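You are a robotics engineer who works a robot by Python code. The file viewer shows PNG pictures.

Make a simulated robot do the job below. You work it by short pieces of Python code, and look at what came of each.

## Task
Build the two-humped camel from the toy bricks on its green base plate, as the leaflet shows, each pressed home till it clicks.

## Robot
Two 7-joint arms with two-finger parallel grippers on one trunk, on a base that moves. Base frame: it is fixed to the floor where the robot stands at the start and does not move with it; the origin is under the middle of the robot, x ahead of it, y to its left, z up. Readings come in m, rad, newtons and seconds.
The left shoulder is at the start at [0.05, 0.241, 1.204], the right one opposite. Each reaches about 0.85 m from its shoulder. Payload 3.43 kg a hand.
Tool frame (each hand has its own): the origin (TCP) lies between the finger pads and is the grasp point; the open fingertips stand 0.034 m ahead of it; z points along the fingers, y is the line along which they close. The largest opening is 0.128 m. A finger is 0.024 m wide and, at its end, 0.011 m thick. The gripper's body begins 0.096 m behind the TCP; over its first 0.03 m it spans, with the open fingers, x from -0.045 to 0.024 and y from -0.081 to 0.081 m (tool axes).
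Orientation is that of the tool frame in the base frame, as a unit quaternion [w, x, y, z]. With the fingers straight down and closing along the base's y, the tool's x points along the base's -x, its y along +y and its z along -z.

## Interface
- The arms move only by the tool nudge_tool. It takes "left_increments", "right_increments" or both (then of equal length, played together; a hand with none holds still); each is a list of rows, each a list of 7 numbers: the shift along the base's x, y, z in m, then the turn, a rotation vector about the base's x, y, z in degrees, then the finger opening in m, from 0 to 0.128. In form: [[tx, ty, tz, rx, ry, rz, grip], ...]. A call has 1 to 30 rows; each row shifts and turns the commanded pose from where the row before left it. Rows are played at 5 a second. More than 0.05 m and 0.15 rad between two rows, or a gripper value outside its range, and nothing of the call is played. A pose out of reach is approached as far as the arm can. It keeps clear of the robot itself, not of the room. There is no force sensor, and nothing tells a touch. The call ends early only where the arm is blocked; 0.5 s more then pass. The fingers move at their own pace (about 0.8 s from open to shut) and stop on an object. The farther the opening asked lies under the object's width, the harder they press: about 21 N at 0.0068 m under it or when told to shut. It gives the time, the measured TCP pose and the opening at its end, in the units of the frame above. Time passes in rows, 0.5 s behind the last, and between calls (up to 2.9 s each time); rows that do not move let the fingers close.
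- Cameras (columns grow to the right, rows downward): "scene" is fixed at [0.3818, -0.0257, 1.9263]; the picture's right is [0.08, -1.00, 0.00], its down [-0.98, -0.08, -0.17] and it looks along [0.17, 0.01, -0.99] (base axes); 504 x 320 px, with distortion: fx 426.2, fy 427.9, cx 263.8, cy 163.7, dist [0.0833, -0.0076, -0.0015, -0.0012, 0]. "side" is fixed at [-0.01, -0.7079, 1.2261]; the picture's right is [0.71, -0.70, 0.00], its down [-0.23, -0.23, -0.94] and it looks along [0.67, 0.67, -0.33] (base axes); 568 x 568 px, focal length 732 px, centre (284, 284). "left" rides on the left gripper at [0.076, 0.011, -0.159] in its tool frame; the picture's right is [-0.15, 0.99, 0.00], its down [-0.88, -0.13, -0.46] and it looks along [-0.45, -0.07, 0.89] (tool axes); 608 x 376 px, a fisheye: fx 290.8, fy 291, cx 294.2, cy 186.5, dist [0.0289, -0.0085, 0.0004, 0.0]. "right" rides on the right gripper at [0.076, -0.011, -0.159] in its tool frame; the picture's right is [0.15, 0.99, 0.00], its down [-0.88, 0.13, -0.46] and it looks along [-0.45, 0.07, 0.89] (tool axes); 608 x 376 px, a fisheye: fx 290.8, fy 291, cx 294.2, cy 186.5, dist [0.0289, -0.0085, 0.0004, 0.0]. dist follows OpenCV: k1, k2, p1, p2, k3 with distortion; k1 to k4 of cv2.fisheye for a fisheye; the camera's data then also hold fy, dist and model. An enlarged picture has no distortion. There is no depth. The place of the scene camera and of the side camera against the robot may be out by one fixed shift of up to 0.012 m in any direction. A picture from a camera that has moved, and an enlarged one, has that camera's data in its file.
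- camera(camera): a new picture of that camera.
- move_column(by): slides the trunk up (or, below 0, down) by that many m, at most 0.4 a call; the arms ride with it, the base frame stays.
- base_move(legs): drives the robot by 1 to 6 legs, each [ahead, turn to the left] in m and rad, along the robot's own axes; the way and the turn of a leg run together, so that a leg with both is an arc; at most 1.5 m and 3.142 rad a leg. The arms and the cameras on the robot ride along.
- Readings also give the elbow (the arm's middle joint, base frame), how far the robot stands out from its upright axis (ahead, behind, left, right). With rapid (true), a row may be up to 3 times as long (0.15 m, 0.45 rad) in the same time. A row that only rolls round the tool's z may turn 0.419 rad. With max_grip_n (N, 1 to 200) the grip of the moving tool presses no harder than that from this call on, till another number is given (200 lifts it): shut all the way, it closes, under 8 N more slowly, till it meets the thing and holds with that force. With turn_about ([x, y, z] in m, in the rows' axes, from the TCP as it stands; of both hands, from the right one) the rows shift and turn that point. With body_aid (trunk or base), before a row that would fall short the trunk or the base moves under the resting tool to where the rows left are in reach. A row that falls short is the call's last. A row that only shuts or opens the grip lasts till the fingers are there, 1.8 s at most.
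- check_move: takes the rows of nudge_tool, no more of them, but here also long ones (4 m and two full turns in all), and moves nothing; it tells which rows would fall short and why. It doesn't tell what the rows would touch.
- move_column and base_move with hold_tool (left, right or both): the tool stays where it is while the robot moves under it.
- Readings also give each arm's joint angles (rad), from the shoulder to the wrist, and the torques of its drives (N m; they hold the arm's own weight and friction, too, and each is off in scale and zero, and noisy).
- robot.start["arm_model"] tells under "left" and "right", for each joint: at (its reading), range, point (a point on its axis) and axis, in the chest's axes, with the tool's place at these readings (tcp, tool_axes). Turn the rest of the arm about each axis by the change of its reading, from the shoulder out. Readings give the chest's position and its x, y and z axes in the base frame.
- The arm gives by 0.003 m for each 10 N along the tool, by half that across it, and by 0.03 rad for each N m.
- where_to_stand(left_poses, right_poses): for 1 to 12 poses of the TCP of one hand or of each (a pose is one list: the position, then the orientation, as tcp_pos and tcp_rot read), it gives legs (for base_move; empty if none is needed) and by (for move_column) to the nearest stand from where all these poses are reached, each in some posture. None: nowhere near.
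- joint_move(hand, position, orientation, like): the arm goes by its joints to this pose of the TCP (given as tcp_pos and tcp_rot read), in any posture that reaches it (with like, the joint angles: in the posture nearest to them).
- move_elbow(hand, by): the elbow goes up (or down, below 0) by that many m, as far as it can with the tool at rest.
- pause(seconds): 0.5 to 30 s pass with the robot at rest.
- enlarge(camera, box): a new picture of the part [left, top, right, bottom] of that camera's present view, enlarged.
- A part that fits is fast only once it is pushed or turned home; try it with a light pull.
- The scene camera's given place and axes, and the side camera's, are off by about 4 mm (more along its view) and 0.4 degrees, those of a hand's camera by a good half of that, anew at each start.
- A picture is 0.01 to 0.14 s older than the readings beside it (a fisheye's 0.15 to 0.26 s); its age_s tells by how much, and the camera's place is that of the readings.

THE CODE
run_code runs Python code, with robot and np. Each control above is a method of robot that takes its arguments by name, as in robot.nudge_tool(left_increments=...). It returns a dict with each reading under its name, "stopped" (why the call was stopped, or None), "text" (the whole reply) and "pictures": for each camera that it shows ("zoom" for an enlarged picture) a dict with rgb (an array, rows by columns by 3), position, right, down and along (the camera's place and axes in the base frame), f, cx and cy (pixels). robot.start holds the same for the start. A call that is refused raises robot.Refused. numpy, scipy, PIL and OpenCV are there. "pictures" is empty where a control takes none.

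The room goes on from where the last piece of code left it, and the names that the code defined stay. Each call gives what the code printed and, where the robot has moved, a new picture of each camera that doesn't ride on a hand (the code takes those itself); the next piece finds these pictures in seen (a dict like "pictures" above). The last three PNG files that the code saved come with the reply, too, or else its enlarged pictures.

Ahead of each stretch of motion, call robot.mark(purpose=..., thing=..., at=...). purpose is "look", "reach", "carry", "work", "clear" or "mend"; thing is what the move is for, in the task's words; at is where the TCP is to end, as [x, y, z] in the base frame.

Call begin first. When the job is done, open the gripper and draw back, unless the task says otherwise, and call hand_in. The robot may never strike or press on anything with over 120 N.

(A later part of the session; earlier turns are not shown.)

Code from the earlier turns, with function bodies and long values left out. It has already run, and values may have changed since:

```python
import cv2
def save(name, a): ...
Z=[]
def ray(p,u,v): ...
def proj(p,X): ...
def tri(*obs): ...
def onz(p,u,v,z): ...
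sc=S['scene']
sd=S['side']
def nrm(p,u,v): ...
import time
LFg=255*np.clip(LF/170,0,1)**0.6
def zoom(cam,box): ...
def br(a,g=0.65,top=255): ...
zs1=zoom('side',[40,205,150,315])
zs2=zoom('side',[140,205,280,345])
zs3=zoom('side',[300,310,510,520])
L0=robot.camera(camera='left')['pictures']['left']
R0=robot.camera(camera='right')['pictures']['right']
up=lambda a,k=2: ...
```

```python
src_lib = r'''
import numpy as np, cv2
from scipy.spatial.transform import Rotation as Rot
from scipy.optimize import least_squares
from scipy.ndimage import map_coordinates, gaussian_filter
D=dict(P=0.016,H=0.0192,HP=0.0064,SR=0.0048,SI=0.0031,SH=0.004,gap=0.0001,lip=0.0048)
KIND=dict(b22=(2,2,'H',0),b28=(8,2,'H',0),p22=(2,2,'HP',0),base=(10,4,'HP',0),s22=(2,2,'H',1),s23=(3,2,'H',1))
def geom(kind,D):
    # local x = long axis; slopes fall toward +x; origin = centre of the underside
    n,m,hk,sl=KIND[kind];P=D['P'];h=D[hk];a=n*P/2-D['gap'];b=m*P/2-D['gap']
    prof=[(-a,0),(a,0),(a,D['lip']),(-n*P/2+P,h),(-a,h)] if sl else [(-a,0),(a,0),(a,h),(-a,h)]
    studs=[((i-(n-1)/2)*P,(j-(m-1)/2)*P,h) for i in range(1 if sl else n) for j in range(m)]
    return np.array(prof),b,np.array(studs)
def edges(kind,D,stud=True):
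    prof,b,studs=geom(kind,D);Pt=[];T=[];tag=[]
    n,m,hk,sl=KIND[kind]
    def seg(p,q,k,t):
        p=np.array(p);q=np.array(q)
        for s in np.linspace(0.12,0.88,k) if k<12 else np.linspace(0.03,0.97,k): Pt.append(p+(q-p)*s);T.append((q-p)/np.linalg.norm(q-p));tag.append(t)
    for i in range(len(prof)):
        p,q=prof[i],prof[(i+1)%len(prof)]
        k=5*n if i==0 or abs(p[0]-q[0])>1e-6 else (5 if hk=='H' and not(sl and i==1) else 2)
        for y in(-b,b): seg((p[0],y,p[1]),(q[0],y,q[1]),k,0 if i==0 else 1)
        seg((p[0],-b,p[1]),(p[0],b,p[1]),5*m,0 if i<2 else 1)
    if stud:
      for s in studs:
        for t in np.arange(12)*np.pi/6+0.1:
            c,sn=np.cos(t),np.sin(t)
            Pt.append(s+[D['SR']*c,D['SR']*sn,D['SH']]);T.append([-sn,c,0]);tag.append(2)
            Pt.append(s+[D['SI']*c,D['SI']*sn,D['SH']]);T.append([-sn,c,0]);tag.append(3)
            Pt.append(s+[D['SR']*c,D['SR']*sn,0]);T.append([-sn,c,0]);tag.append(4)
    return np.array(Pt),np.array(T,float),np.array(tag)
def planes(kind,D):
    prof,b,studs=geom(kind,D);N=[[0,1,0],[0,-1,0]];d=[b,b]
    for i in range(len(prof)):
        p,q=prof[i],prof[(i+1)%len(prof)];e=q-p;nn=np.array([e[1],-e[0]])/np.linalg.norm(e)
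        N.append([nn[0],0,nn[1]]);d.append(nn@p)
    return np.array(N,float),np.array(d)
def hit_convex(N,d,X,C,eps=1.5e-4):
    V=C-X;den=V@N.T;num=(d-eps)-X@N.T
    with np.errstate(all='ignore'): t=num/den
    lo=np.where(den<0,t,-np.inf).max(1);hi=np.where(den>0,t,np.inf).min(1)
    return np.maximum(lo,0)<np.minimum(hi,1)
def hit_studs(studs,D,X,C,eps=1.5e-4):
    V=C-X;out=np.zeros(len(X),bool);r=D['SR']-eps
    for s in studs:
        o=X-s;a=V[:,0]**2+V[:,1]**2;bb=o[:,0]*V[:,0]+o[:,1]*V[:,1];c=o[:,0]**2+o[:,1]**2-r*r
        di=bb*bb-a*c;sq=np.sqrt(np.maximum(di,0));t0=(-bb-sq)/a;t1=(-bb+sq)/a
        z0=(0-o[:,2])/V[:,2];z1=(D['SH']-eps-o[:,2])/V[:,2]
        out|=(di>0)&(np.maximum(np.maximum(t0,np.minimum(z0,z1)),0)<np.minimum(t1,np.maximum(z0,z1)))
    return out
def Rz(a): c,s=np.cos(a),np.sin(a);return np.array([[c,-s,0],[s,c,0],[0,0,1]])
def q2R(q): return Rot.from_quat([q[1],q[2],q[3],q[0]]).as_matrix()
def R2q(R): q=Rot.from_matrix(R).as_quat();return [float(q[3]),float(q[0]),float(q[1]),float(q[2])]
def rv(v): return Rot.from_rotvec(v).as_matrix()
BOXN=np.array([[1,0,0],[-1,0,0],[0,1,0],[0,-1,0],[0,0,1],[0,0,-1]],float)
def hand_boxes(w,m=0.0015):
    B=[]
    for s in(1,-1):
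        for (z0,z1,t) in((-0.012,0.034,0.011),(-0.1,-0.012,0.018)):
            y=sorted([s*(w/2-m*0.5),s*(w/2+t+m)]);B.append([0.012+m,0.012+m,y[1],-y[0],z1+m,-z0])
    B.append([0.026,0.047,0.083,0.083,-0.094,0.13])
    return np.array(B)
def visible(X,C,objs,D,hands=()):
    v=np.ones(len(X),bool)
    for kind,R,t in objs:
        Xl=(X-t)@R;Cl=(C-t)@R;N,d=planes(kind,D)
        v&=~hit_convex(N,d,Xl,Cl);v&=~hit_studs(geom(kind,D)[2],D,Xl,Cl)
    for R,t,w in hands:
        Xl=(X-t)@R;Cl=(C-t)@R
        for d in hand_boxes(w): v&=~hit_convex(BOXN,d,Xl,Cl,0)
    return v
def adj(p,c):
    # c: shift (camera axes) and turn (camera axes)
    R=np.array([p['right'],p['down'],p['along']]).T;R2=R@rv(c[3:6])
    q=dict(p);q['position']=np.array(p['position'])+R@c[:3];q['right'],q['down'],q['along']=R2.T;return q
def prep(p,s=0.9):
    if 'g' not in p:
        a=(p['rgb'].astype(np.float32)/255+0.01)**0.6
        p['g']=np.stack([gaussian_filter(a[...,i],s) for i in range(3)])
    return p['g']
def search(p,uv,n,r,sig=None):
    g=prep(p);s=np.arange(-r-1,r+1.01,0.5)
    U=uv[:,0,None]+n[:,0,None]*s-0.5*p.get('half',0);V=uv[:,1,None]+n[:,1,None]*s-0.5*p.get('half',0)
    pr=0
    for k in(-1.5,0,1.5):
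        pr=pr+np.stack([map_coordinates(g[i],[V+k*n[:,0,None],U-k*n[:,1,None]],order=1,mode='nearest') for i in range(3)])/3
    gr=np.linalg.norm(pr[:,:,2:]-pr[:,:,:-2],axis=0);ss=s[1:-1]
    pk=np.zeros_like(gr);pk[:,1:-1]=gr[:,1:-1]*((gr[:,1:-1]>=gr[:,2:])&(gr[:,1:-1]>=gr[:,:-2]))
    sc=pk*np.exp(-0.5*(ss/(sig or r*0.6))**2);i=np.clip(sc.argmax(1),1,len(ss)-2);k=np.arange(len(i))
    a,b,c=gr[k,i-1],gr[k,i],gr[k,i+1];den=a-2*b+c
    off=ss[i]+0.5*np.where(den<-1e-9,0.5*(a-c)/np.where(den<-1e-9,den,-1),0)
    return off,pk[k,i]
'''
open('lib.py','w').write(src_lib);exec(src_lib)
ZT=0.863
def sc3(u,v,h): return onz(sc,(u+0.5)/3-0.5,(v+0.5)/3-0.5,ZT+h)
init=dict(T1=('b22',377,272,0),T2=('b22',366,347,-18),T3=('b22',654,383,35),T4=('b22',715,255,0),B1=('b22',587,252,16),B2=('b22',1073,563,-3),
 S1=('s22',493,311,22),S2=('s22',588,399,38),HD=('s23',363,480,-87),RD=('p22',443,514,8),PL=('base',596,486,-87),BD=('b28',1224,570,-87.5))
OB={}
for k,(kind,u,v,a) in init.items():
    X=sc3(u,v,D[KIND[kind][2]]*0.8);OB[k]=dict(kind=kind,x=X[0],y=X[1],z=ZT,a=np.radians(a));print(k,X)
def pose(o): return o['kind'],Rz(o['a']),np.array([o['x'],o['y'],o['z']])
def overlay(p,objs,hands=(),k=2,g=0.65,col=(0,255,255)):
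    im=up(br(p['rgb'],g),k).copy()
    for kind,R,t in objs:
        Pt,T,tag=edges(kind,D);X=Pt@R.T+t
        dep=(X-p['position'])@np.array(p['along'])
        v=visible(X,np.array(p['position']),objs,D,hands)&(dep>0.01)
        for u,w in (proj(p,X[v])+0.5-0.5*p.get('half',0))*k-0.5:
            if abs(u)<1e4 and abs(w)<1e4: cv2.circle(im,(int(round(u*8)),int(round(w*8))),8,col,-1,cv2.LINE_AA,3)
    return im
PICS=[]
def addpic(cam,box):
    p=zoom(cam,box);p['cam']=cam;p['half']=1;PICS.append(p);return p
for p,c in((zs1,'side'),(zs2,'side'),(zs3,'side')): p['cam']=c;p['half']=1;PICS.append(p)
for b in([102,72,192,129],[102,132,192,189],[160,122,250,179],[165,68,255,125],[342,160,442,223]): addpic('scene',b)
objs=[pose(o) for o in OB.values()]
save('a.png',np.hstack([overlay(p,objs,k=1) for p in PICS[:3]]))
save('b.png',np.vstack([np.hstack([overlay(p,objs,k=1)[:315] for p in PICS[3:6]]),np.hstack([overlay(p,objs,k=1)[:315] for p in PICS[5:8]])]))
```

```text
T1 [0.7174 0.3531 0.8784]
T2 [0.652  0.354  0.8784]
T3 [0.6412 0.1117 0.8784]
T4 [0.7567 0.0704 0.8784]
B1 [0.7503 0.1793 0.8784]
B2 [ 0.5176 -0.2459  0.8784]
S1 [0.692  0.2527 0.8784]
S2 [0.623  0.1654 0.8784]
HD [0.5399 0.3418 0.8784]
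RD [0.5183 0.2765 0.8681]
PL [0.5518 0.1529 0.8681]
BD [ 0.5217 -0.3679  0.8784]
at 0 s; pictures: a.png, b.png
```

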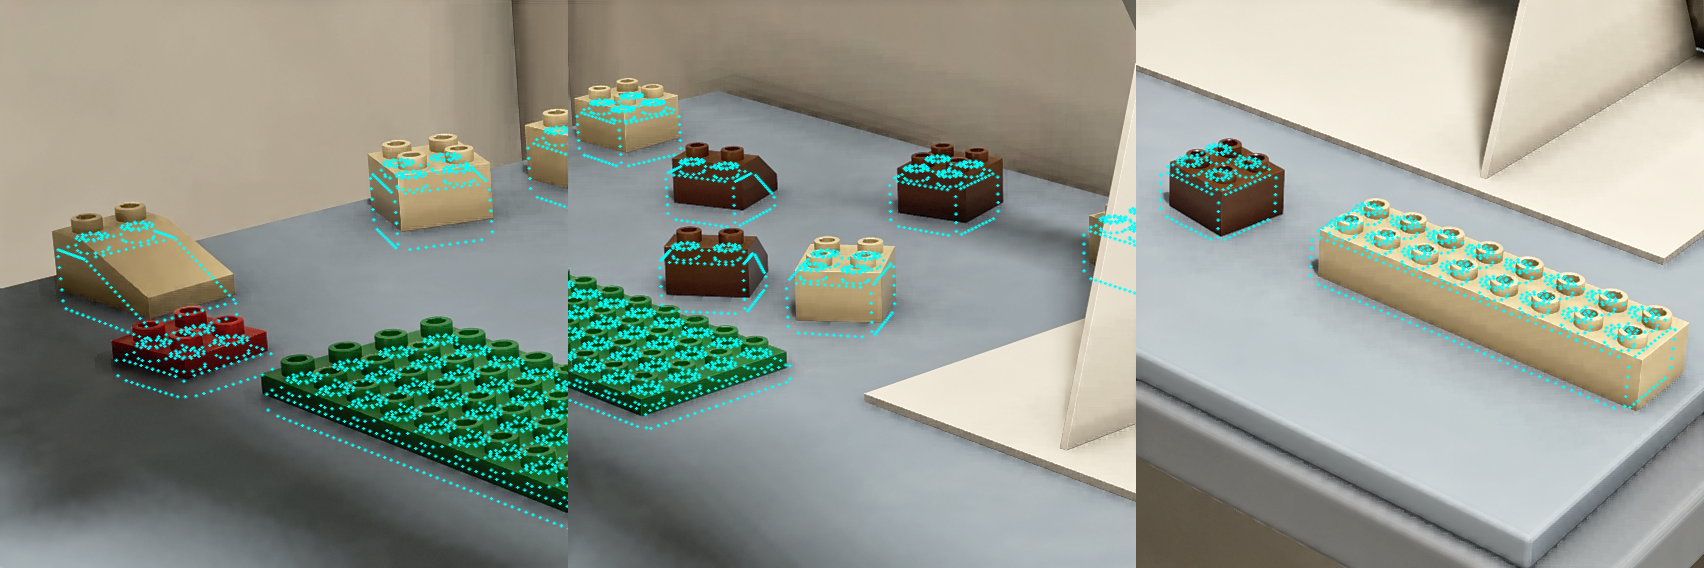

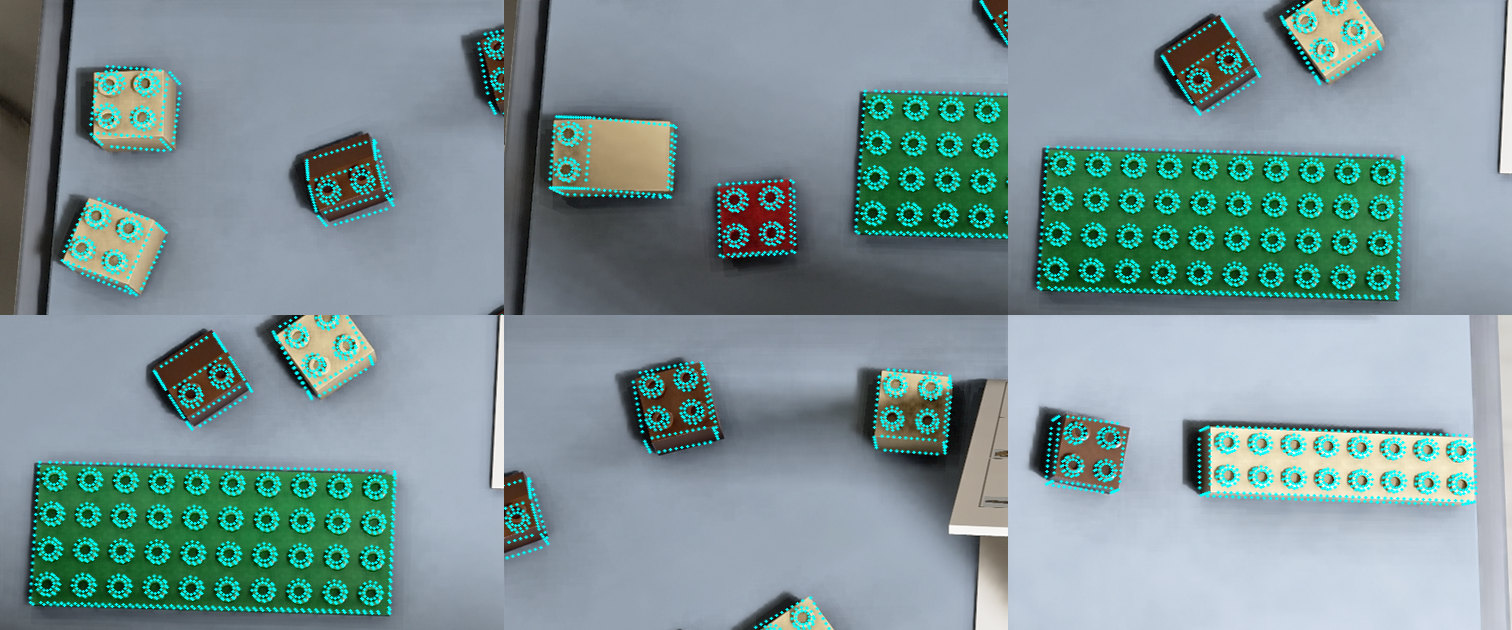

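```python
ST=dict(robot.start)
def addhand(cam,box,keep=True):
    r=robot.enlarge(camera=cam, box=[float(b) for b in box]);p=r['pictures']['zoom'];p['cam']=cam;p['half']=1
    p['tool']=(q2R(ST[cam+'_tcp_rot']),np.array(ST[cam+'_tcp_pos']),ST[cam+'_width'])
    if keep: PICS.append(p)
    return p
h1=addhand('left',[190,115,300,183]);h2=addhand('left',[100,140,210,208]);h3=addhand('left',[200,195,310,263])
h4=addhand('right',[55,140,165,208]);h5=addhand('right',[335,195,500,270])
for p in (h1,h2,h3,h4,h5): print({k:(v if k!='rgb' else v.shape) for k,v in p.items() if k!='tool'})
objs=[pose(o) for o in OB.values()]
save('a.png',np.vstack([overlay(p,objs,[p['tool']],k=1) for p in (h1,h2,h3)]))
save('b.png',np.vstack([overlay(p,objs,[p['tool']],k=1) for p in (h4,h5)]))
```

```text
{'position': array([0.39  , 0.4033, 1.2868]), 'right': array([0.1458, 0.9893, 0.0006]), 'down': array([ 0.8806, -0.1301,  0.4555]), 'along': array([ 0.4507, -0.0659, -0.8902]), 'f': 1517.1, 'cx': 577.3, 'cy': 510.9, 'age_s': 0.201, 'rgb': (608, 608, 3), 'cam': 'left', 'half': 1}
{'position': array([0.39  , 0.4033, 1.2868]), 'right': array([0.1458, 0.9893, 0.0006]), 'down': array([ 0.8806, -0.1301,  0.4555]), 'along': array([ 0.4507, -0.0659, -0.8902]), 'f': 1247.3, 'cx': 978.4, 'cy': 367.1, 'age_s': 0.201, 'rgb': (608, 608, 3), 'cam': 'left', 'half': 1}
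{'position': array([0.39  , 0.4033, 1.2868]), 'right': array([0.1458, 0.9893, 0.0006]), 'down': array([ 0.8806, -0.1301,  0.4555]), 'along': array([ 0.4507, -0.0659, -0.8902]), 'f': 1529.1, 'cx': 523.1, 'cy': 69.2, 'age_s': 0.201, 'rgb': (608, 608, 3), 'cam': 'left', 'half': 1}
{'position': array([ 0.2908, -0.075 ,  1.2825]), 'right': array([-0.1458,  0.9893,  0.0016]), 'down': array([0.8807, 0.1291, 0.4559]), 'along': array([ 0.4507,  0.0679, -0.8901]), 'f': 1032.5, 'cx': 1096.8, 'cy': 361.4, 'age_s': 0.23, 'rgb': (608, 608, 3), 'cam': 'right', 'half': 1}
{'position': array([ 0.2908, -0.075 ,  1.2825]), 'right': array([-0.1458,  0.9893,  0.0016]), 'down': array([0.8807, 0.1291, 0.4559]), 'along': array([ 0.4507,  0.0679, -0.8901]), 'f': 835.4, 'cx': -118.1, 'cy': 144.3, 'age_s': 0.23, 'rgb': (608, 608, 3), 'cam': 'right', 'half': 1}
at 0 s; pictures: a.png, b.png
```

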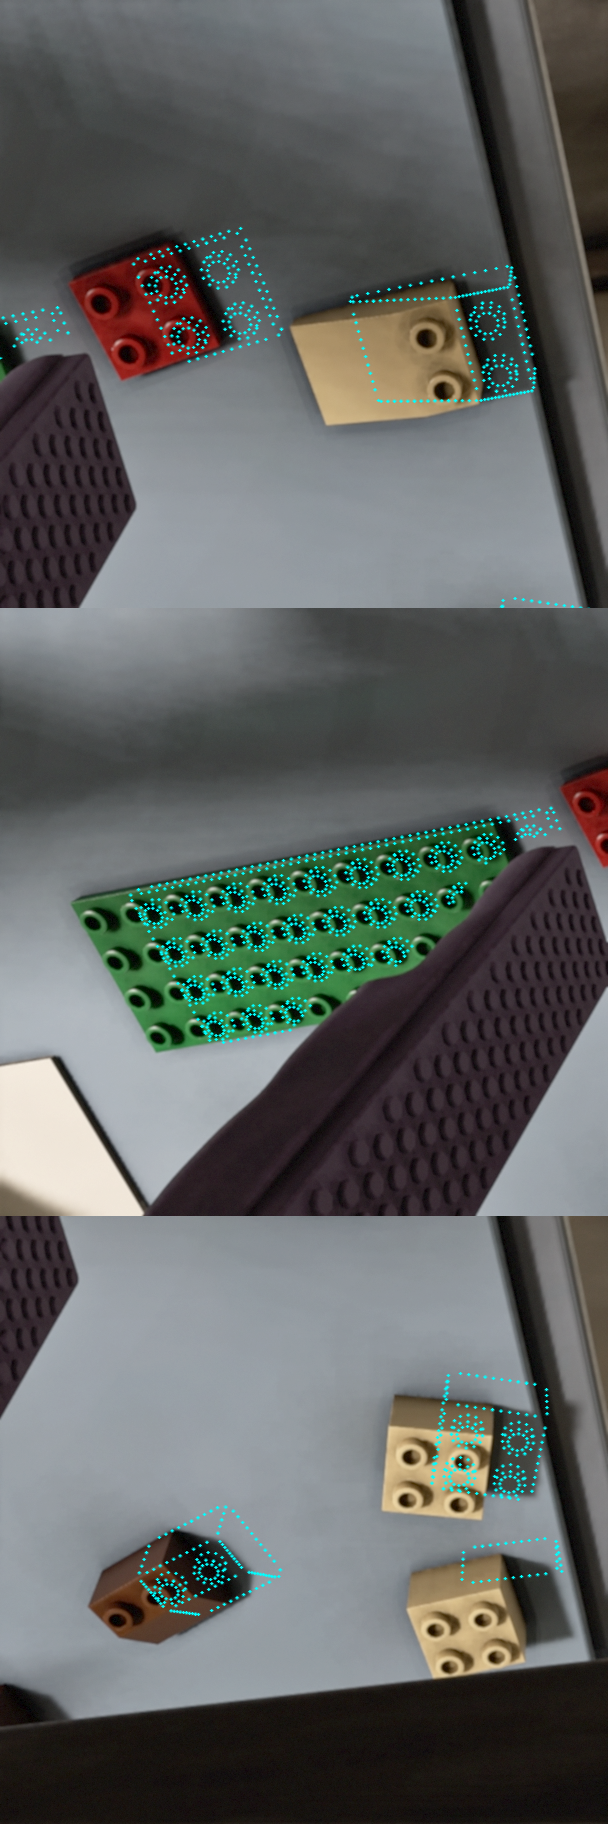

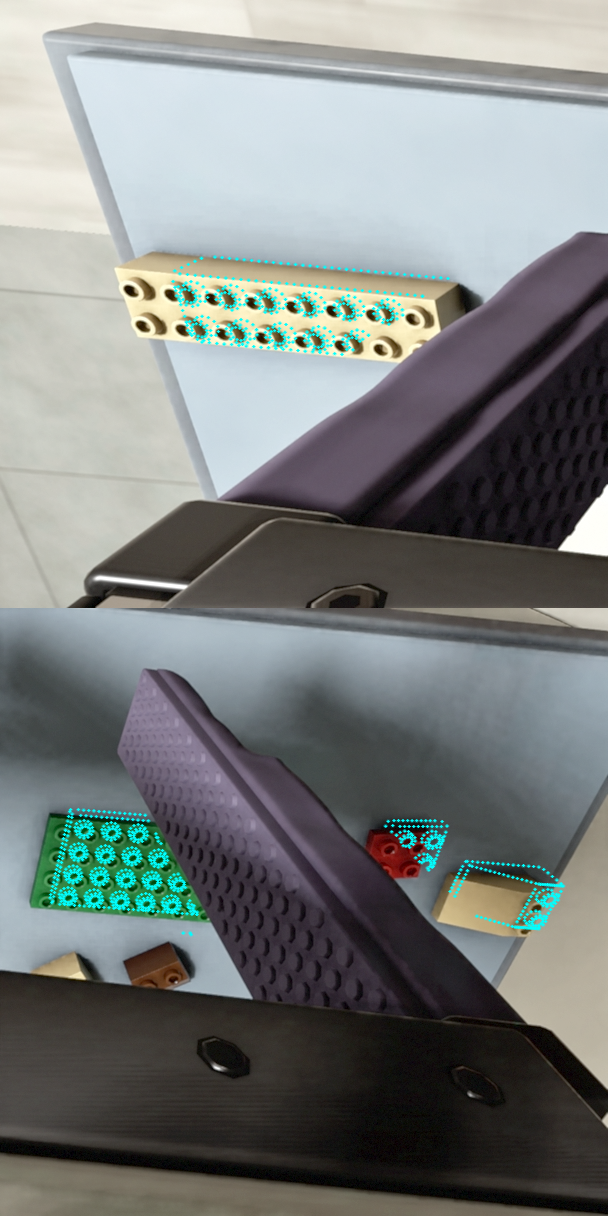

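```python
src2=r'''
CAM={c:np.zeros(6) for c in('scene','side','left','right')}
CSIG={'scene':np.array([.012,.012,.012,.008,.008,.008]),'side':np.array([.012,.012,.012,.008,.008,.008]),'left':np.array([.002,.002,.003,.004,.004,.004]),'right':np.array([.002,.002,.003,.004,.004,.004])}
def cp(p): 
    q=adj(p,CAM[p['cam']]); return q
def pj(p,X): return proj(p,X)-0.5*p.get('half',0)
def studs_w(o): k,R,t=pose(o);return geom(k,D)[2]@R.T+t+[0,0,D['SH']]
'''
exec(src2)
names=list(OB)
clicks=[]
def click(p,name,u,v,shift):
    Xs=studs_w(OB[name]);i=np.linalg.norm(pj(p,Xs+shift)-[u,v],axis=1).argmin();clicks.append((p,name,i,u,v))
sh=np.array([0.003,-0.02,0])
for p,n,u,v in[(h1,'RD',100,301),(h1,'RD',158,284),(h1,'RD',128,354),(h1,'RD',188,337),(h1,'HD',427,337),(h1,'HD',445,389),(h2,'PL',93,313),(h2,'PL',158,429),(h2,'PL',483,240),
 (h3,'T2',411,240),(h3,'T2',463,245),(h3,'T2',407,282),(h3,'T2',459,287),(h3,'S1',118,403),(h4,'BD',133,289),(h4,'BD',146,325),(h4,'BD',416,316),(h5,'RD',389,242),(h5,'S2',174,372)]: click(p,n,u,v,sh)
for p,n,u,v in[(zs1,'HD',87,217),(zs1,'HD',130,206),(zs1,'PL',297,359),(zs1,'PL',436,321),(zs1,'T2',412,155),(zs1,'T2',443,138),(zs2,'PL',76,374),(zs2,'PL',186,340),(zs2,'T3',251,255),(zs2,'T3',302,241),(zs2,'B1',374,147),(zs2,'S1',129,146),(zs2,'S2',121,230)]: click(p,n,u,v,np.array([0,0,0.006]))
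for p,n,u,v in[(zs3,'BD',214,218),(zs3,'BD',521,311),(zs3,'BD',496,330),(zs3,'B2',61,153),(zs3,'B2',120,157)]: click(p,n,u,v,np.array([0.003,-0.003,0.002]))
for p in PICS:
    if p['cam']=='scene':
        for n in names:
            uv=pj(p,studs_w(OB[n]))
            for i in sorted({0,len(uv)-1,1}):
                if 0<uv[i,0]<504 and 0<uv[i,1]<315: clicks.append((p,n,i,*uv[i]))
def pack(): return np.concatenate([[OB[n][k] for n in names for k in 'xya'],[OB['PL']['z']]]+[CAM[c] for c in CAM])
def unpack(x):
    for i,n in enumerate(names): OB[n].update(x=x[3*i],y=x[3*i+1],a=x[3*i+2],z=x[3*len(names)])
    for j,c in enumerate(CAM): CAM[c]=x[3*len(names)+1+6*j:][:6].copy()
def f(x):
    unpack(x);q={id(p):cp(p) for p in PICS}
    r=[(pj(q[id(p)],studs_w(OB[n])[i])[0]-[u,v])/2 for p,n,i,u,v in clicks]
    return np.concatenate(r+[CAM[c]/CSIG[c] for c in CAM])
s=least_squares(f,pack(),x_scale=0.001,loss='soft_l1');unpack(s.x)
print(s.fun[:74]*2);print(CAM)
for n in names: print(n,np.array([OB[n][k] for k in 'xyz']),np.degrees(OB[n]['a']))
```

```text
[ 4.4618  0.1188 -0.8906  0.8379  0.7897 -1.539  -7.2975 -0.2996  0.7913  0.1354 -0.115   0.5687  0.5527  0.586   0.3865 -0.2933 -4.8849  2.7887  0.9921
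 -0.6766  1.2443 -0.2585  0.2567  0.4345 -0.2783  0.6856 -2.7746 -4.7256  0.5639  0.125  -0.6326 -0.5299 -0.0219  1.3135 23.3204 -0.0233 -3.3814 -1.8988
 -0.0438 -0.2834  0.6157 -0.3985  0.9734 -0.7213  1.0028 -0.2255 -0.1005  0.6895  0.895   0.3484  0.111   1.2864  1.0804  0.1062 -3.1279 -2.2481 -0.108
  0.7963 -0.1621 -1.3407 -2.5024  0.8788 -1.6173  0.4359 -0.2292  0.1716  0.495   0.2628  1.4326 -0.2681 -1.1667  0.9097 -0.9453 -0.9004]
{'scene': array([ 0.0113,  0.0037, -0.0075,  0.0019,  0.0025,  0.006 ]), 'side': array([ 0.0021,  0.0013,  0.0003,  0.0005,  0.0047, -0.0026]), 'left': array([ 0.0001,  0.0007,  0.0023,  0.0005,  0.0013, -0.0003]), 'right': array([ 0.0005, -0.0006, -0.0017,  0.0024,  0.0023, -0.0029])}
T1 [0.7176 0.3376 0.8708] -0.34983628280692064
T2 [0.6521 0.3386 0.8708] -15.470456786749704
T3 [0.6403 0.0968 0.8708] 35.87391790216245
T4 [0.7553 0.055  0.8708] -0.35916833479789595
B1 [0.7495 0.1638 0.8708] 15.516362139363016
B2 [ 0.5144 -0.2601  0.8708] -4.37939874959188
S1 [0.6925 0.238  0.8708] 23.926450212745273
S2 [0.6231 0.1504 0.8708] 33.29963047764698
HD [0.5406 0.3272 0.8708] -83.63292397267182
RD [0.5185 0.2621 0.8708] 8.872081592481923
PL [0.5502 0.1389 0.8708] -87.61199396418996
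BD [ 0.5172 -0.3814  0.8708] -87.94706456489553
at 0 s; pictures: none, as the robot has not moved
```

```python
src3=r'''
_ec={}
def E(kind):
    k=(kind,)+tuple(D.values())
    if k not in _ec:
        if len(_ec)>400:_ec.clear()
        _ec[k]=edges(kind,D)
    return _ec[k]
def match(p,q,objs,which,r,hands=(),thr=0.012,tags=(0,1,2,3,4)):
    out=[];Hh,Ww=p['rgb'].shape[:2];C=np.array(q['position'])
    for j in which:
        kind,R,t=objs[j];Pt,T,tag=E(kind);X=Pt@R.T+t
        ok=((X-C)@np.array(q['along'])>0.02)&np.isin(tag,tags);uv=pj(q,X)
        ok&=(uv[:,0]>r+2)&(uv[:,0]<Ww-r-3)&(uv[:,1]>r+2)&(uv[:,1]<Hh-r-3)
        idx=np.where(ok)[0]
        if not len(idx): continue
        near=[o for o in objs if np.linalg.norm(o[2]-t)<0.2]
        idx=idx[visible(X[idx],C,near,D,hands)]
        if len(idx)<4: continue
        tt=pj(q,X[idx]+1e-4*T[idx]@R.T)-uv[idx];tt/=np.linalg.norm(tt,axis=1)[:,None]+1e-12;n=np.stack([-tt[:,1],tt[:,0]],1)
        off,g=search(p,uv[idx],n,r);k=g>thr
        w=np.sqrt(np.minimum(g/0.04,1))*np.array([0.4,1,0.7,0.7,0.35])[tag[idx]]
        if k.sum()>3: out.append((j,idx[k],(uv[idx]+n*off[:,None])[k],n[k],w[k]))
    return out
def resid(q,objs,ms):
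    r=[]
    for j,idx,uv,n,w in ms:
        kind,R,t=objs[j];r.append(((pj(q,E(kind)[0][idx]@R.T+t)-uv)*n).sum(1)*w)
    return np.concatenate(r) if r else np.zeros(0)
'''
exec(src3)
DK=['P','H','HP','SR','SI','SH','gap','lip']
def unpack2(x):
    unpack(x[:-len(DK)])
    for k,v in zip(DK,x[-len(DK):]): D[k]=float(v)
t0=time.time()
for it,r in enumerate((7,5,4,3,2.5)):
    objs=[pose(o) for o in OB.values()]
    M=[match(p,cp(p),objs,range(len(objs)),r,[p['tool']] if 'tool' in p else ()) for p in PICS]
    D0=np.array([D[k] for k in DK])
    def f(x):
        unpack2(x);objs=[pose(o) for o in OB.values()]
        return np.concatenate([resid(cp(p),objs,m) for p,m in zip(PICS,M)]+[0.5*CAM[c]/CSIG[c] for c in CAM]+[(x[-len(DK):]-D0)/(1e-5 if it<1 else 1e-3)])
    s=least_squares(f,np.r_[pack(),D0],x_scale=0.001,loss='soft_l1',f_scale=0.5,max_nfev=8);unpack2(s.x)
    print(it,len(s.fun),np.median(abs(s.fun)),{k:round(v*1000,2) for k,v in D.items()},time.time()-t0)
print(CAM)
for n in names: print(n,np.array([OB[n][k] for k in 'xyz']),np.degrees(OB[n]['a']))
objs=[pose(o) for o in OB.values()]
def ov(p,objs,hands=(),k=1,**kw):
    q=cp(p);return overlay(q,objs,hands or ([p['tool']] if 'tool' in p else ()),k=k,**kw)
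save('a.png',np.hstack([ov(p,objs) for p in PICS[:3]]))
save('b.png',np.hstack([ov(p,objs) for p in (h1,h2,h3)]))
```

```text
0 11711 0.6240256504569986 {'P': 16.14, 'H': 19.13, 'HP': 6.22, 'SR': 4.03, 'SI': 3.14, 'SH': 4.12, 'gap': 0.15, 'lip': 4.82} 4.279240131378174
1 11955 0.5339595541986648 {'P': 16.06, 'H': 18.79, 'HP': 5.95, 'SR': 3.77, 'SI': 3.12, 'SH': 4.19, 'gap': 0.23, 'lip': 6.61} 8.513978719711304
2 11654 0.5032053157510754 {'P': 15.99, 'H': 18.68, 'HP': 5.89, 'SR': 3.66, 'SI': 3.08, 'SH': 4.22, 'gap': 0.25, 'lip': 6.5} 12.08053207397461
3 11685 0.482947325392015 {'P': 15.99, 'H': 18.65, 'HP': 5.87, 'SR': 3.6, 'SI': 3.04, 'SH': 4.26, 'gap': 0.25, 'lip': 6.52} 14.426894187927246
4 11596 0.465620050015818 {'P': 15.98, 'H': 18.64, 'HP': 5.85, 'SR': 3.56, 'SI': 3.01, 'SH': 4.28, 'gap': 0.25, 'lip': 6.52} 16.364723682403564
{'scene': array([ 0.0129, -0.0103, -0.0085, -0.0106,  0.0034,  0.0022]), 'side': array([ 0.0083, -0.0033, -0.0003, -0.0025,  0.0002, -0.0015]), 'left': array([-0.0004,  0.0008,  0.0016,  0.0014, -0.0056, -0.0041]), 'right': array([ 0.0013, -0.0011, -0.001 , -0.0016, -0.0051, -0.0037])}
T1 [0.7143 0.3342 0.8737] 6.541713795597135
T2 [0.6505 0.3355 0.8737] -14.902295950286874
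T3 [0.6394 0.0926 0.8737] 40.91544957692198
T4 [0.7534 0.052  0.8737] -0.08857814650466822
B1 [0.7475 0.1589 0.8737] 20.067143269395977
B2 [ 0.5159 -0.2635  0.8737] -8.66251647387104
S1 [0.6928 0.2355 0.8737] 25.518511817245567
S2 [0.6228 0.1481 0.8737] 39.43049588600277
HD [0.5392 0.3236 0.8737] -83.58769098481348
RD [0.517  0.2584 0.8737] 12.004038761336236
PL [0.549  0.1358 0.8737] -87.29470147964928
BD [ 0.5189 -0.3835  0.8737] -87.92351369753668
at 0 s; pictures: a.png, b.png
```

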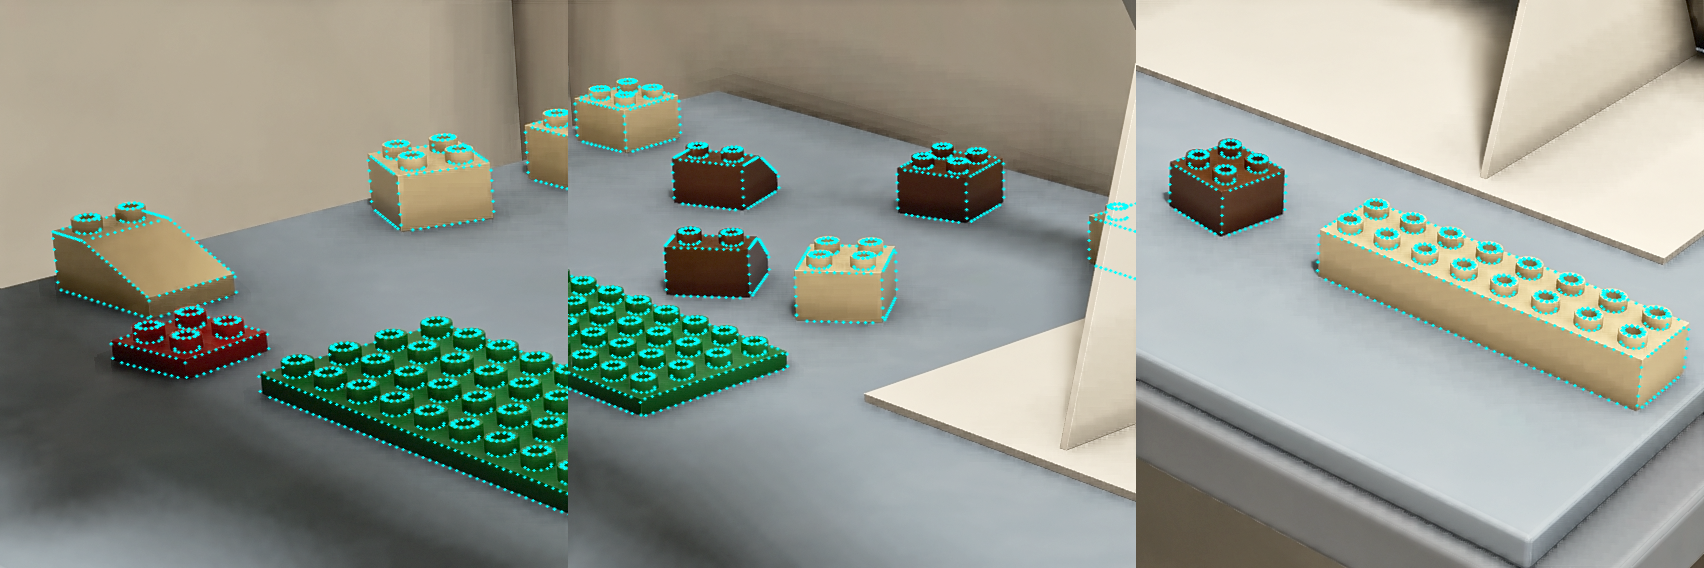

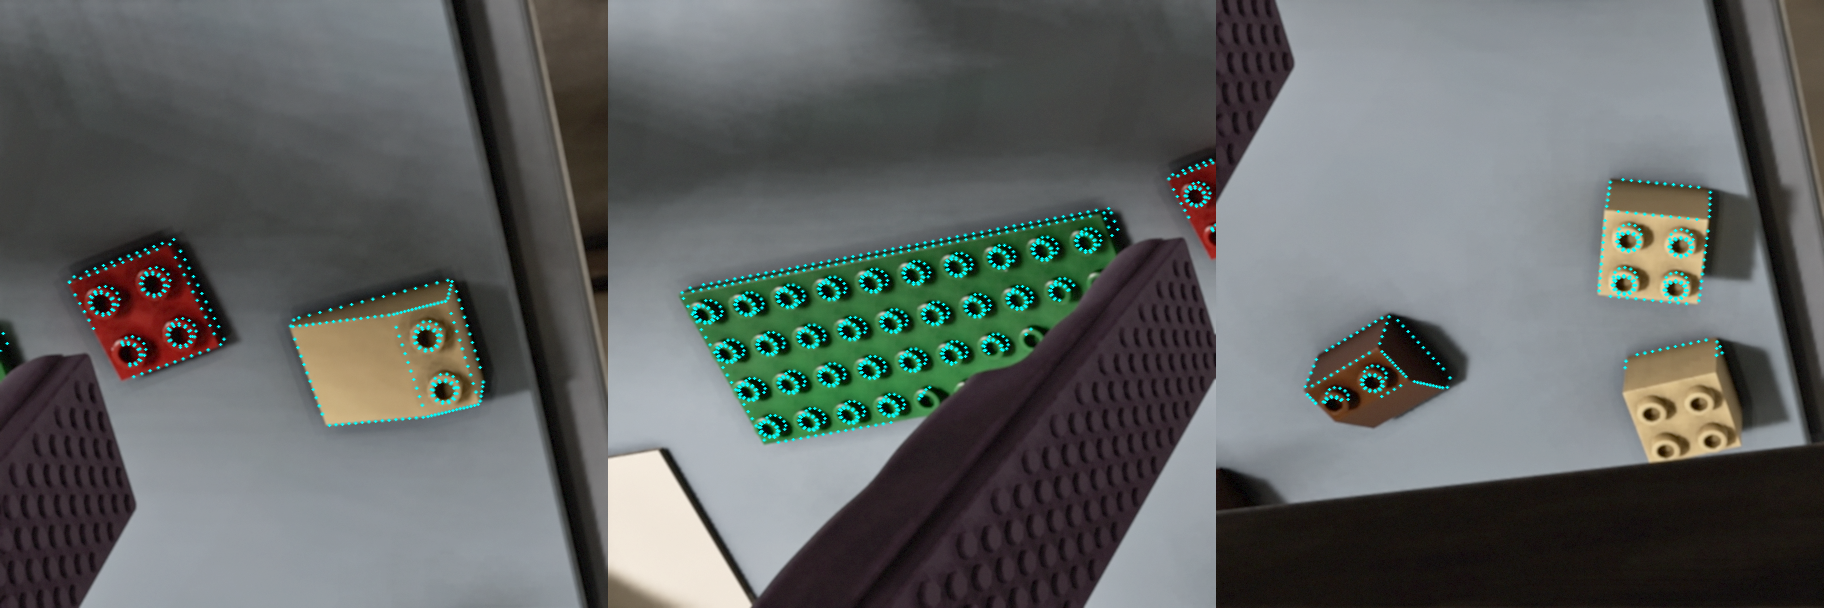

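```python
D.update(P=0.016,H=0.0192,HP=0.0064,SR=0.0047,SI=0.003,SH=0.0042,gap=0.0001,lip=0.0064)
for it,r in enumerate((3,2.5,2,2)):
    objs=[pose(o) for o in OB.values()]
    M=[match(p,cp(p),objs,range(len(objs)),r,[p['tool']] if 'tool' in p else ()) for p in PICS]
    D0=np.array([D[k] for k in DK])
    def f(x):
        unpack2(x);objs=[pose(o) for o in OB.values()]
        return np.concatenate([resid(cp(p),objs,m) for p,m in zip(PICS,M)]+[2*CAM[c]/CSIG[c] for c in CAM]+[(x[-len(DK):]-D0)/(1e-6 if it<2 else 1e-3)])
    s=least_squares(f,np.r_[pack(),D0],x_scale=0.001,loss='soft_l1',f_scale=0.5,max_nfev=8);unpack2(s.x)
    print(it,len(s.fun),np.median(abs(s.fun)),{k:round(v*1000,2) for k,v in D.items()})
print(CAM)
for n in names: print(n,np.array([OB[n][k] for k in 'xyz']),np.degrees(OB[n]['a']))
za=zoom('scene',[205,58,289,111]);za['cam']='scene';za['half']=1
zb=zoom('side',[0,0,340,340]);zb['cam']='side';zb['half']=1
zc=zoom('scene',[0,0,168,107]);zc['cam']='scene';zc['half']=1
save('a.png',up(br(za['rgb'])));save('b.png',up(br(zb['rgb'])));save('c.png',up(br(zc['rgb'])))
```

```text
0 11646 0.30740425737947263 {'P': 16.01, 'H': 19.2, 'HP': 6.4, 'SR': 4.6, 'SI': 2.99, 'SH': 4.2, 'gap': 0.1, 'lip': 6.4}
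1 11627 0.21153563242656054 {'P': 16.01, 'H': 19.2, 'HP': 6.4, 'SR': 4.6, 'SI': 2.89, 'SH': 4.2, 'gap': 0.1, 'lip': 6.4}
2 11497 0.17708880489030931 {'P': 15.96, 'H': 18.72, 'HP': 6.01, 'SR': 4.58, 'SI': 2.78, 'SH': 4.22, 'gap': 0.21, 'lip': 6.64}
3 11524 0.17658686634318416 {'P': 15.96, 'H': 18.69, 'HP': 5.99, 'SR': 4.58, 'SI': 2.78, 'SH': 4.21, 'gap': 0.22, 'lip': 6.57}
{'scene': array([ 0.0099, -0.0032, -0.0088, -0.0045,  0.0053,  0.0048]), 'side': array([ 0.0057, -0.0023, -0.0005, -0.0019,  0.0021, -0.0005]), 'left': array([-0.0001, -0.0003,  0.0023, -0.0013, -0.0046, -0.0014]), 'right': array([ 0.0003,  0.0002, -0.0006,  0.0033, -0.0026, -0.0011])}
T1 [0.7148 0.3348 0.8734] 6.551034475178907
T2 [0.6507 0.3359 0.8734] -14.978215020074119
T3 [0.6392 0.0932 0.8734] 40.64576229304406
T4 [0.7533 0.0525 0.8734] -0.8882937129457061
B1 [0.7476 0.1593 0.8734] 19.74151854341134
B2 [ 0.5145 -0.263   0.8734] -8.744210848796374
S1 [0.6928 0.236  0.8734] 25.441057700644325
S2 [0.6227 0.1488 0.8734] 39.52236847800422
HD [0.5395 0.3245 0.8734] -83.63823392421351
RD [0.5172 0.2593 0.8734] 11.73427782808038
PL [0.549  0.1361 0.8734] -87.44208322507927
BD [ 0.5172 -0.3835  0.8734] -88.10190257688669
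at 0 s; pictures: a.png, b.png, c.png
```

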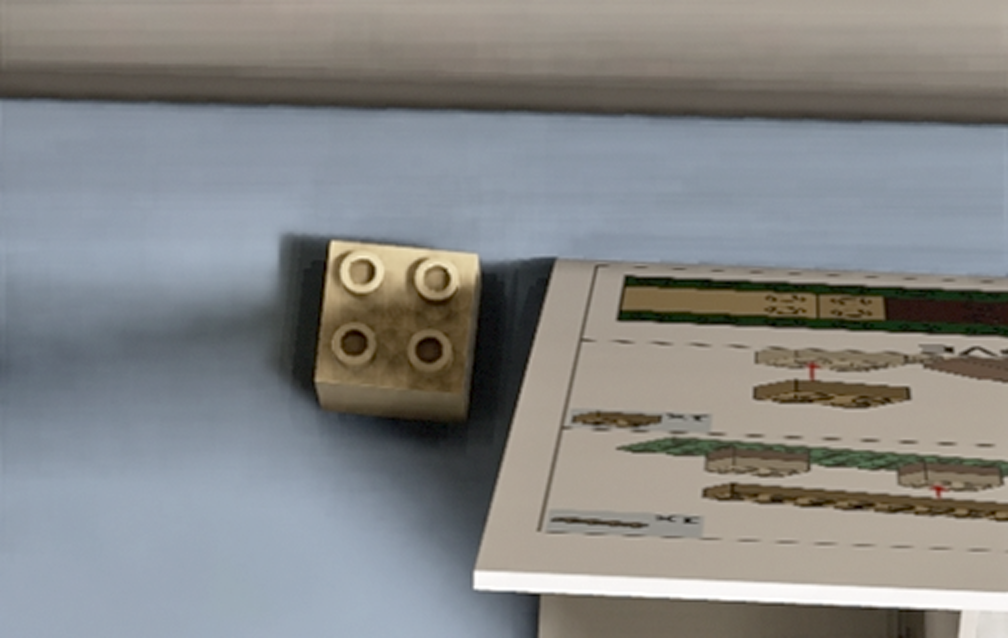

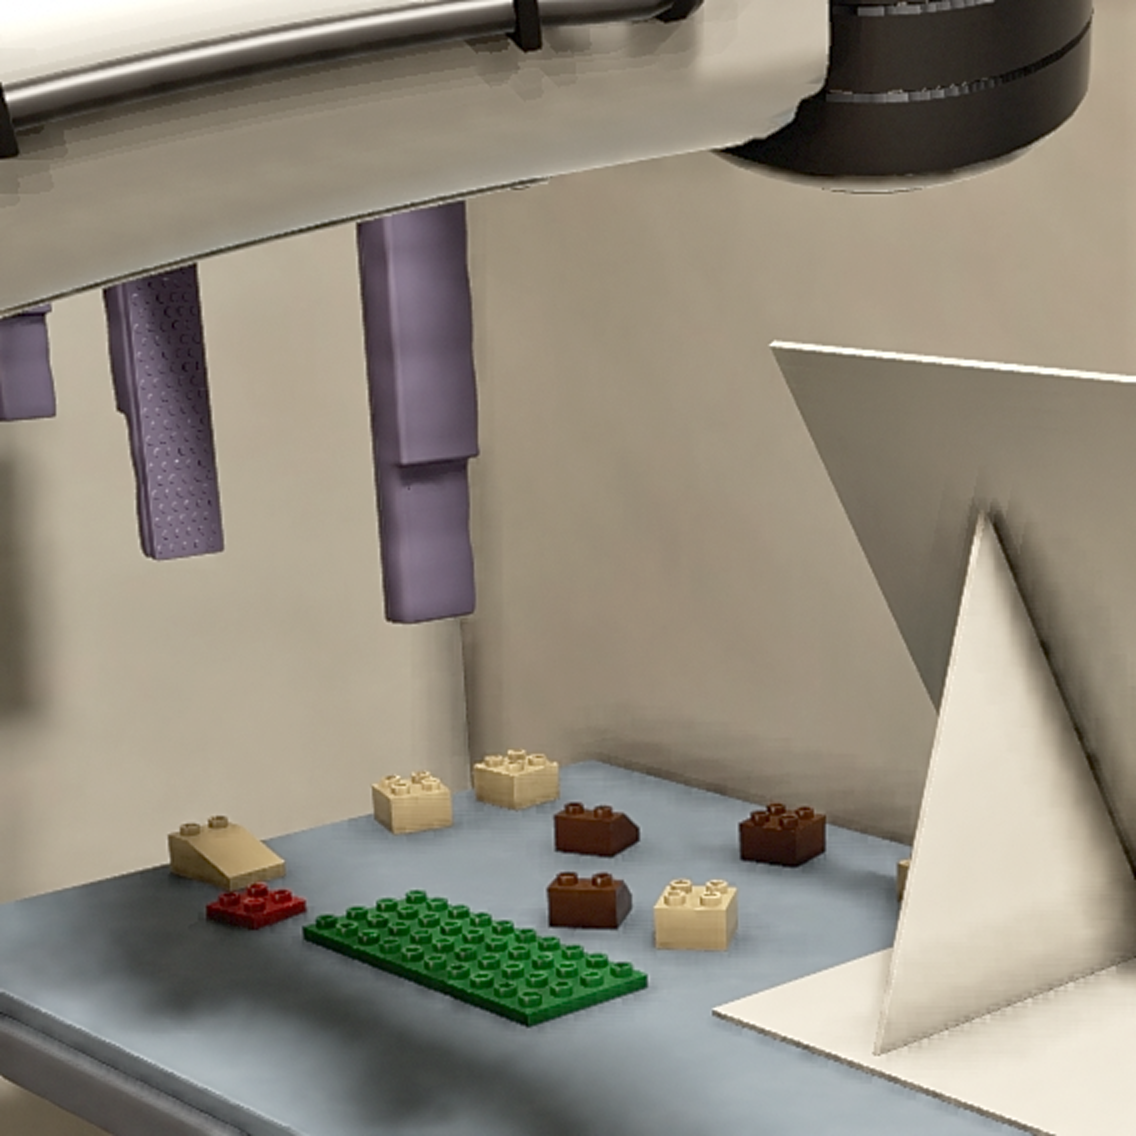

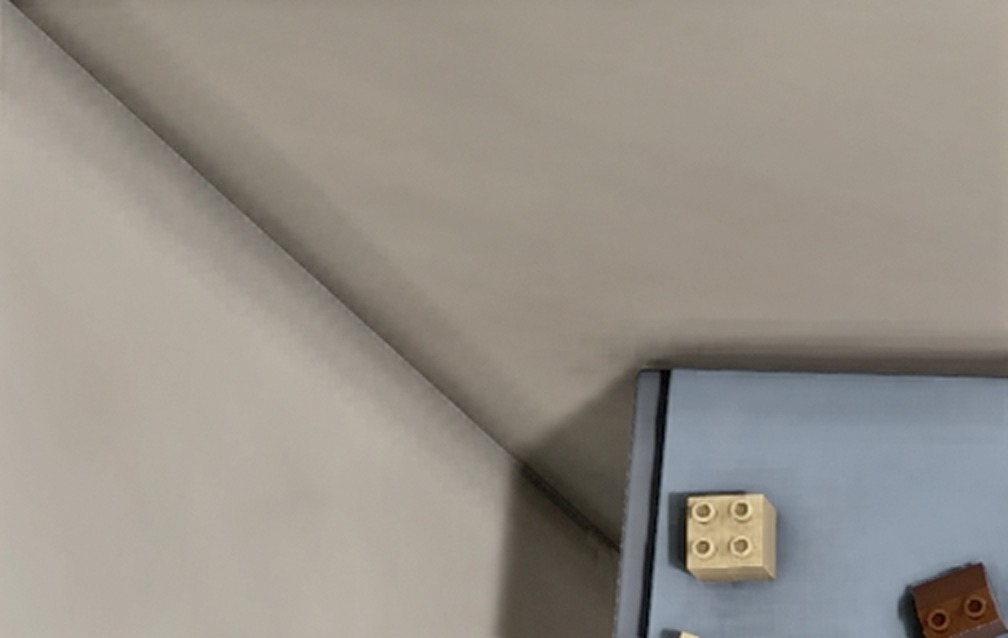

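```python
ZT=OB['PL']['z']
def C_(p,cam=None):
    q=dict(p);q['cam']=cam or p['cam'];return cp(q)
A,B,Cc=C_(za),C_(zb),C_(zc);SC=C_(sc,'scene');SD=C_(sd,'side')
print('leaf top +y',tri((A,474/2,571/2),(B,775/2,342/2)))
print('leaf top -y',tri((C_(Z[2],'scene'),470,264),(SD,545,132)))
print('leaf bottom +y',onz(A,555/2,258/2,ZT+0.003),'-y',onz(C_(Z[2],'scene'),180,94,ZT+0.003))
print('card base',onz(B,713/2,1012/2,ZT+0.002),onz(SD,496,404,ZT+0.002))
print('mat corners',onz(Cc,671/2,369/2,ZT),onz(B,597/2,760/2,ZT),onz(SC,1293/3,211/3,ZT),onz(SD,446,513,ZT),onz(C_(L0,'left'),522/2,98/2,ZT))
def line2(p,u,v):
    o,d=ray(p,u,v);return o[:2],d[:2]
def isect(l1,l2):
    t=np.linalg.solve(np.array([l1[1],-l2[1]]).T,l2[0]-l1[0]);return l1[0]+t[0]*l1[1]
print('wall corner',isect(line2(Cc,372/2,331/2),line2(B,466/2,700/2)),isect(line2(Cc,100/2,85/2),line2(C_(L0,'left'),700/2,390/2)))
LL=C_(L0,'left');RR=C_(R0,'right')
print('left wall foot',onz(LL,655/2,268/2,0),onz(LL,600/2,277/2,0),onz(LL,628/2,103/2,0),onz(RR,825/2,195/2,0),onz(RR,838/2,150/2,0),onz(RR,858/2,5/2,0))
print('door frame',isect(line2(LL,900/2,165/2),line2(RR,1100/2,380/2)),isect(line2(LL,800/2,30/2),line2(RR,1100/2,320/2)))
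print('back wall end',isect(line2(SC,1400/3,215/3),line2(SD,560,200)))
zd=zoom('side',[0,200,568,568]);save('a.png',up(br(sd['rgb'],0.55)))
ze=zoom('scene',[0,130,300,320]);save('b.png',up(br(ze['rgb'],0.6)))
zf=zoom('scene',[204,130,504,320]);save('c.png',up(br(zf['rgb'],0.6)))
```

```text
leaf top +y (array([0.6251, 0.0161, 1.1373]), [0.0, 0.0])
leaf top -y (array([ 0.6382, -0.4018,  1.1387]), [0.0003, 0.0003])
leaf bottom +y [0.775  0.0211 0.8764] -y [ 0.7883 -0.3986  0.8764]
card base [0.5816 0.0131 0.8754] [ 0.6001 -0.4023  0.8754]
mat corners [0.7922 0.3745 0.8734] [0.7936 0.3703 0.8734] [ 0.8327 -0.4402  0.8734] [ 0.4196 -0.4629  0.8734] [0.385  0.3565 0.8734]
wall corner [0.7994 0.5058] [0.7923 0.4964]
left wall foot [0.796  0.4924 0.    ] [0.8   0.364 0.   ] [0.418  0.4785 0.    ] [0.4019 0.4903 0.    ] [0.2925 0.4957 0.    ] [-0.0481  0.4729  0.    ]
door frame [0.4516 0.6032] [0.3702 0.4965]
back wall end [ 0.709  -0.3919]
at 0 s; pictures: a.png, b.png, c.png
```

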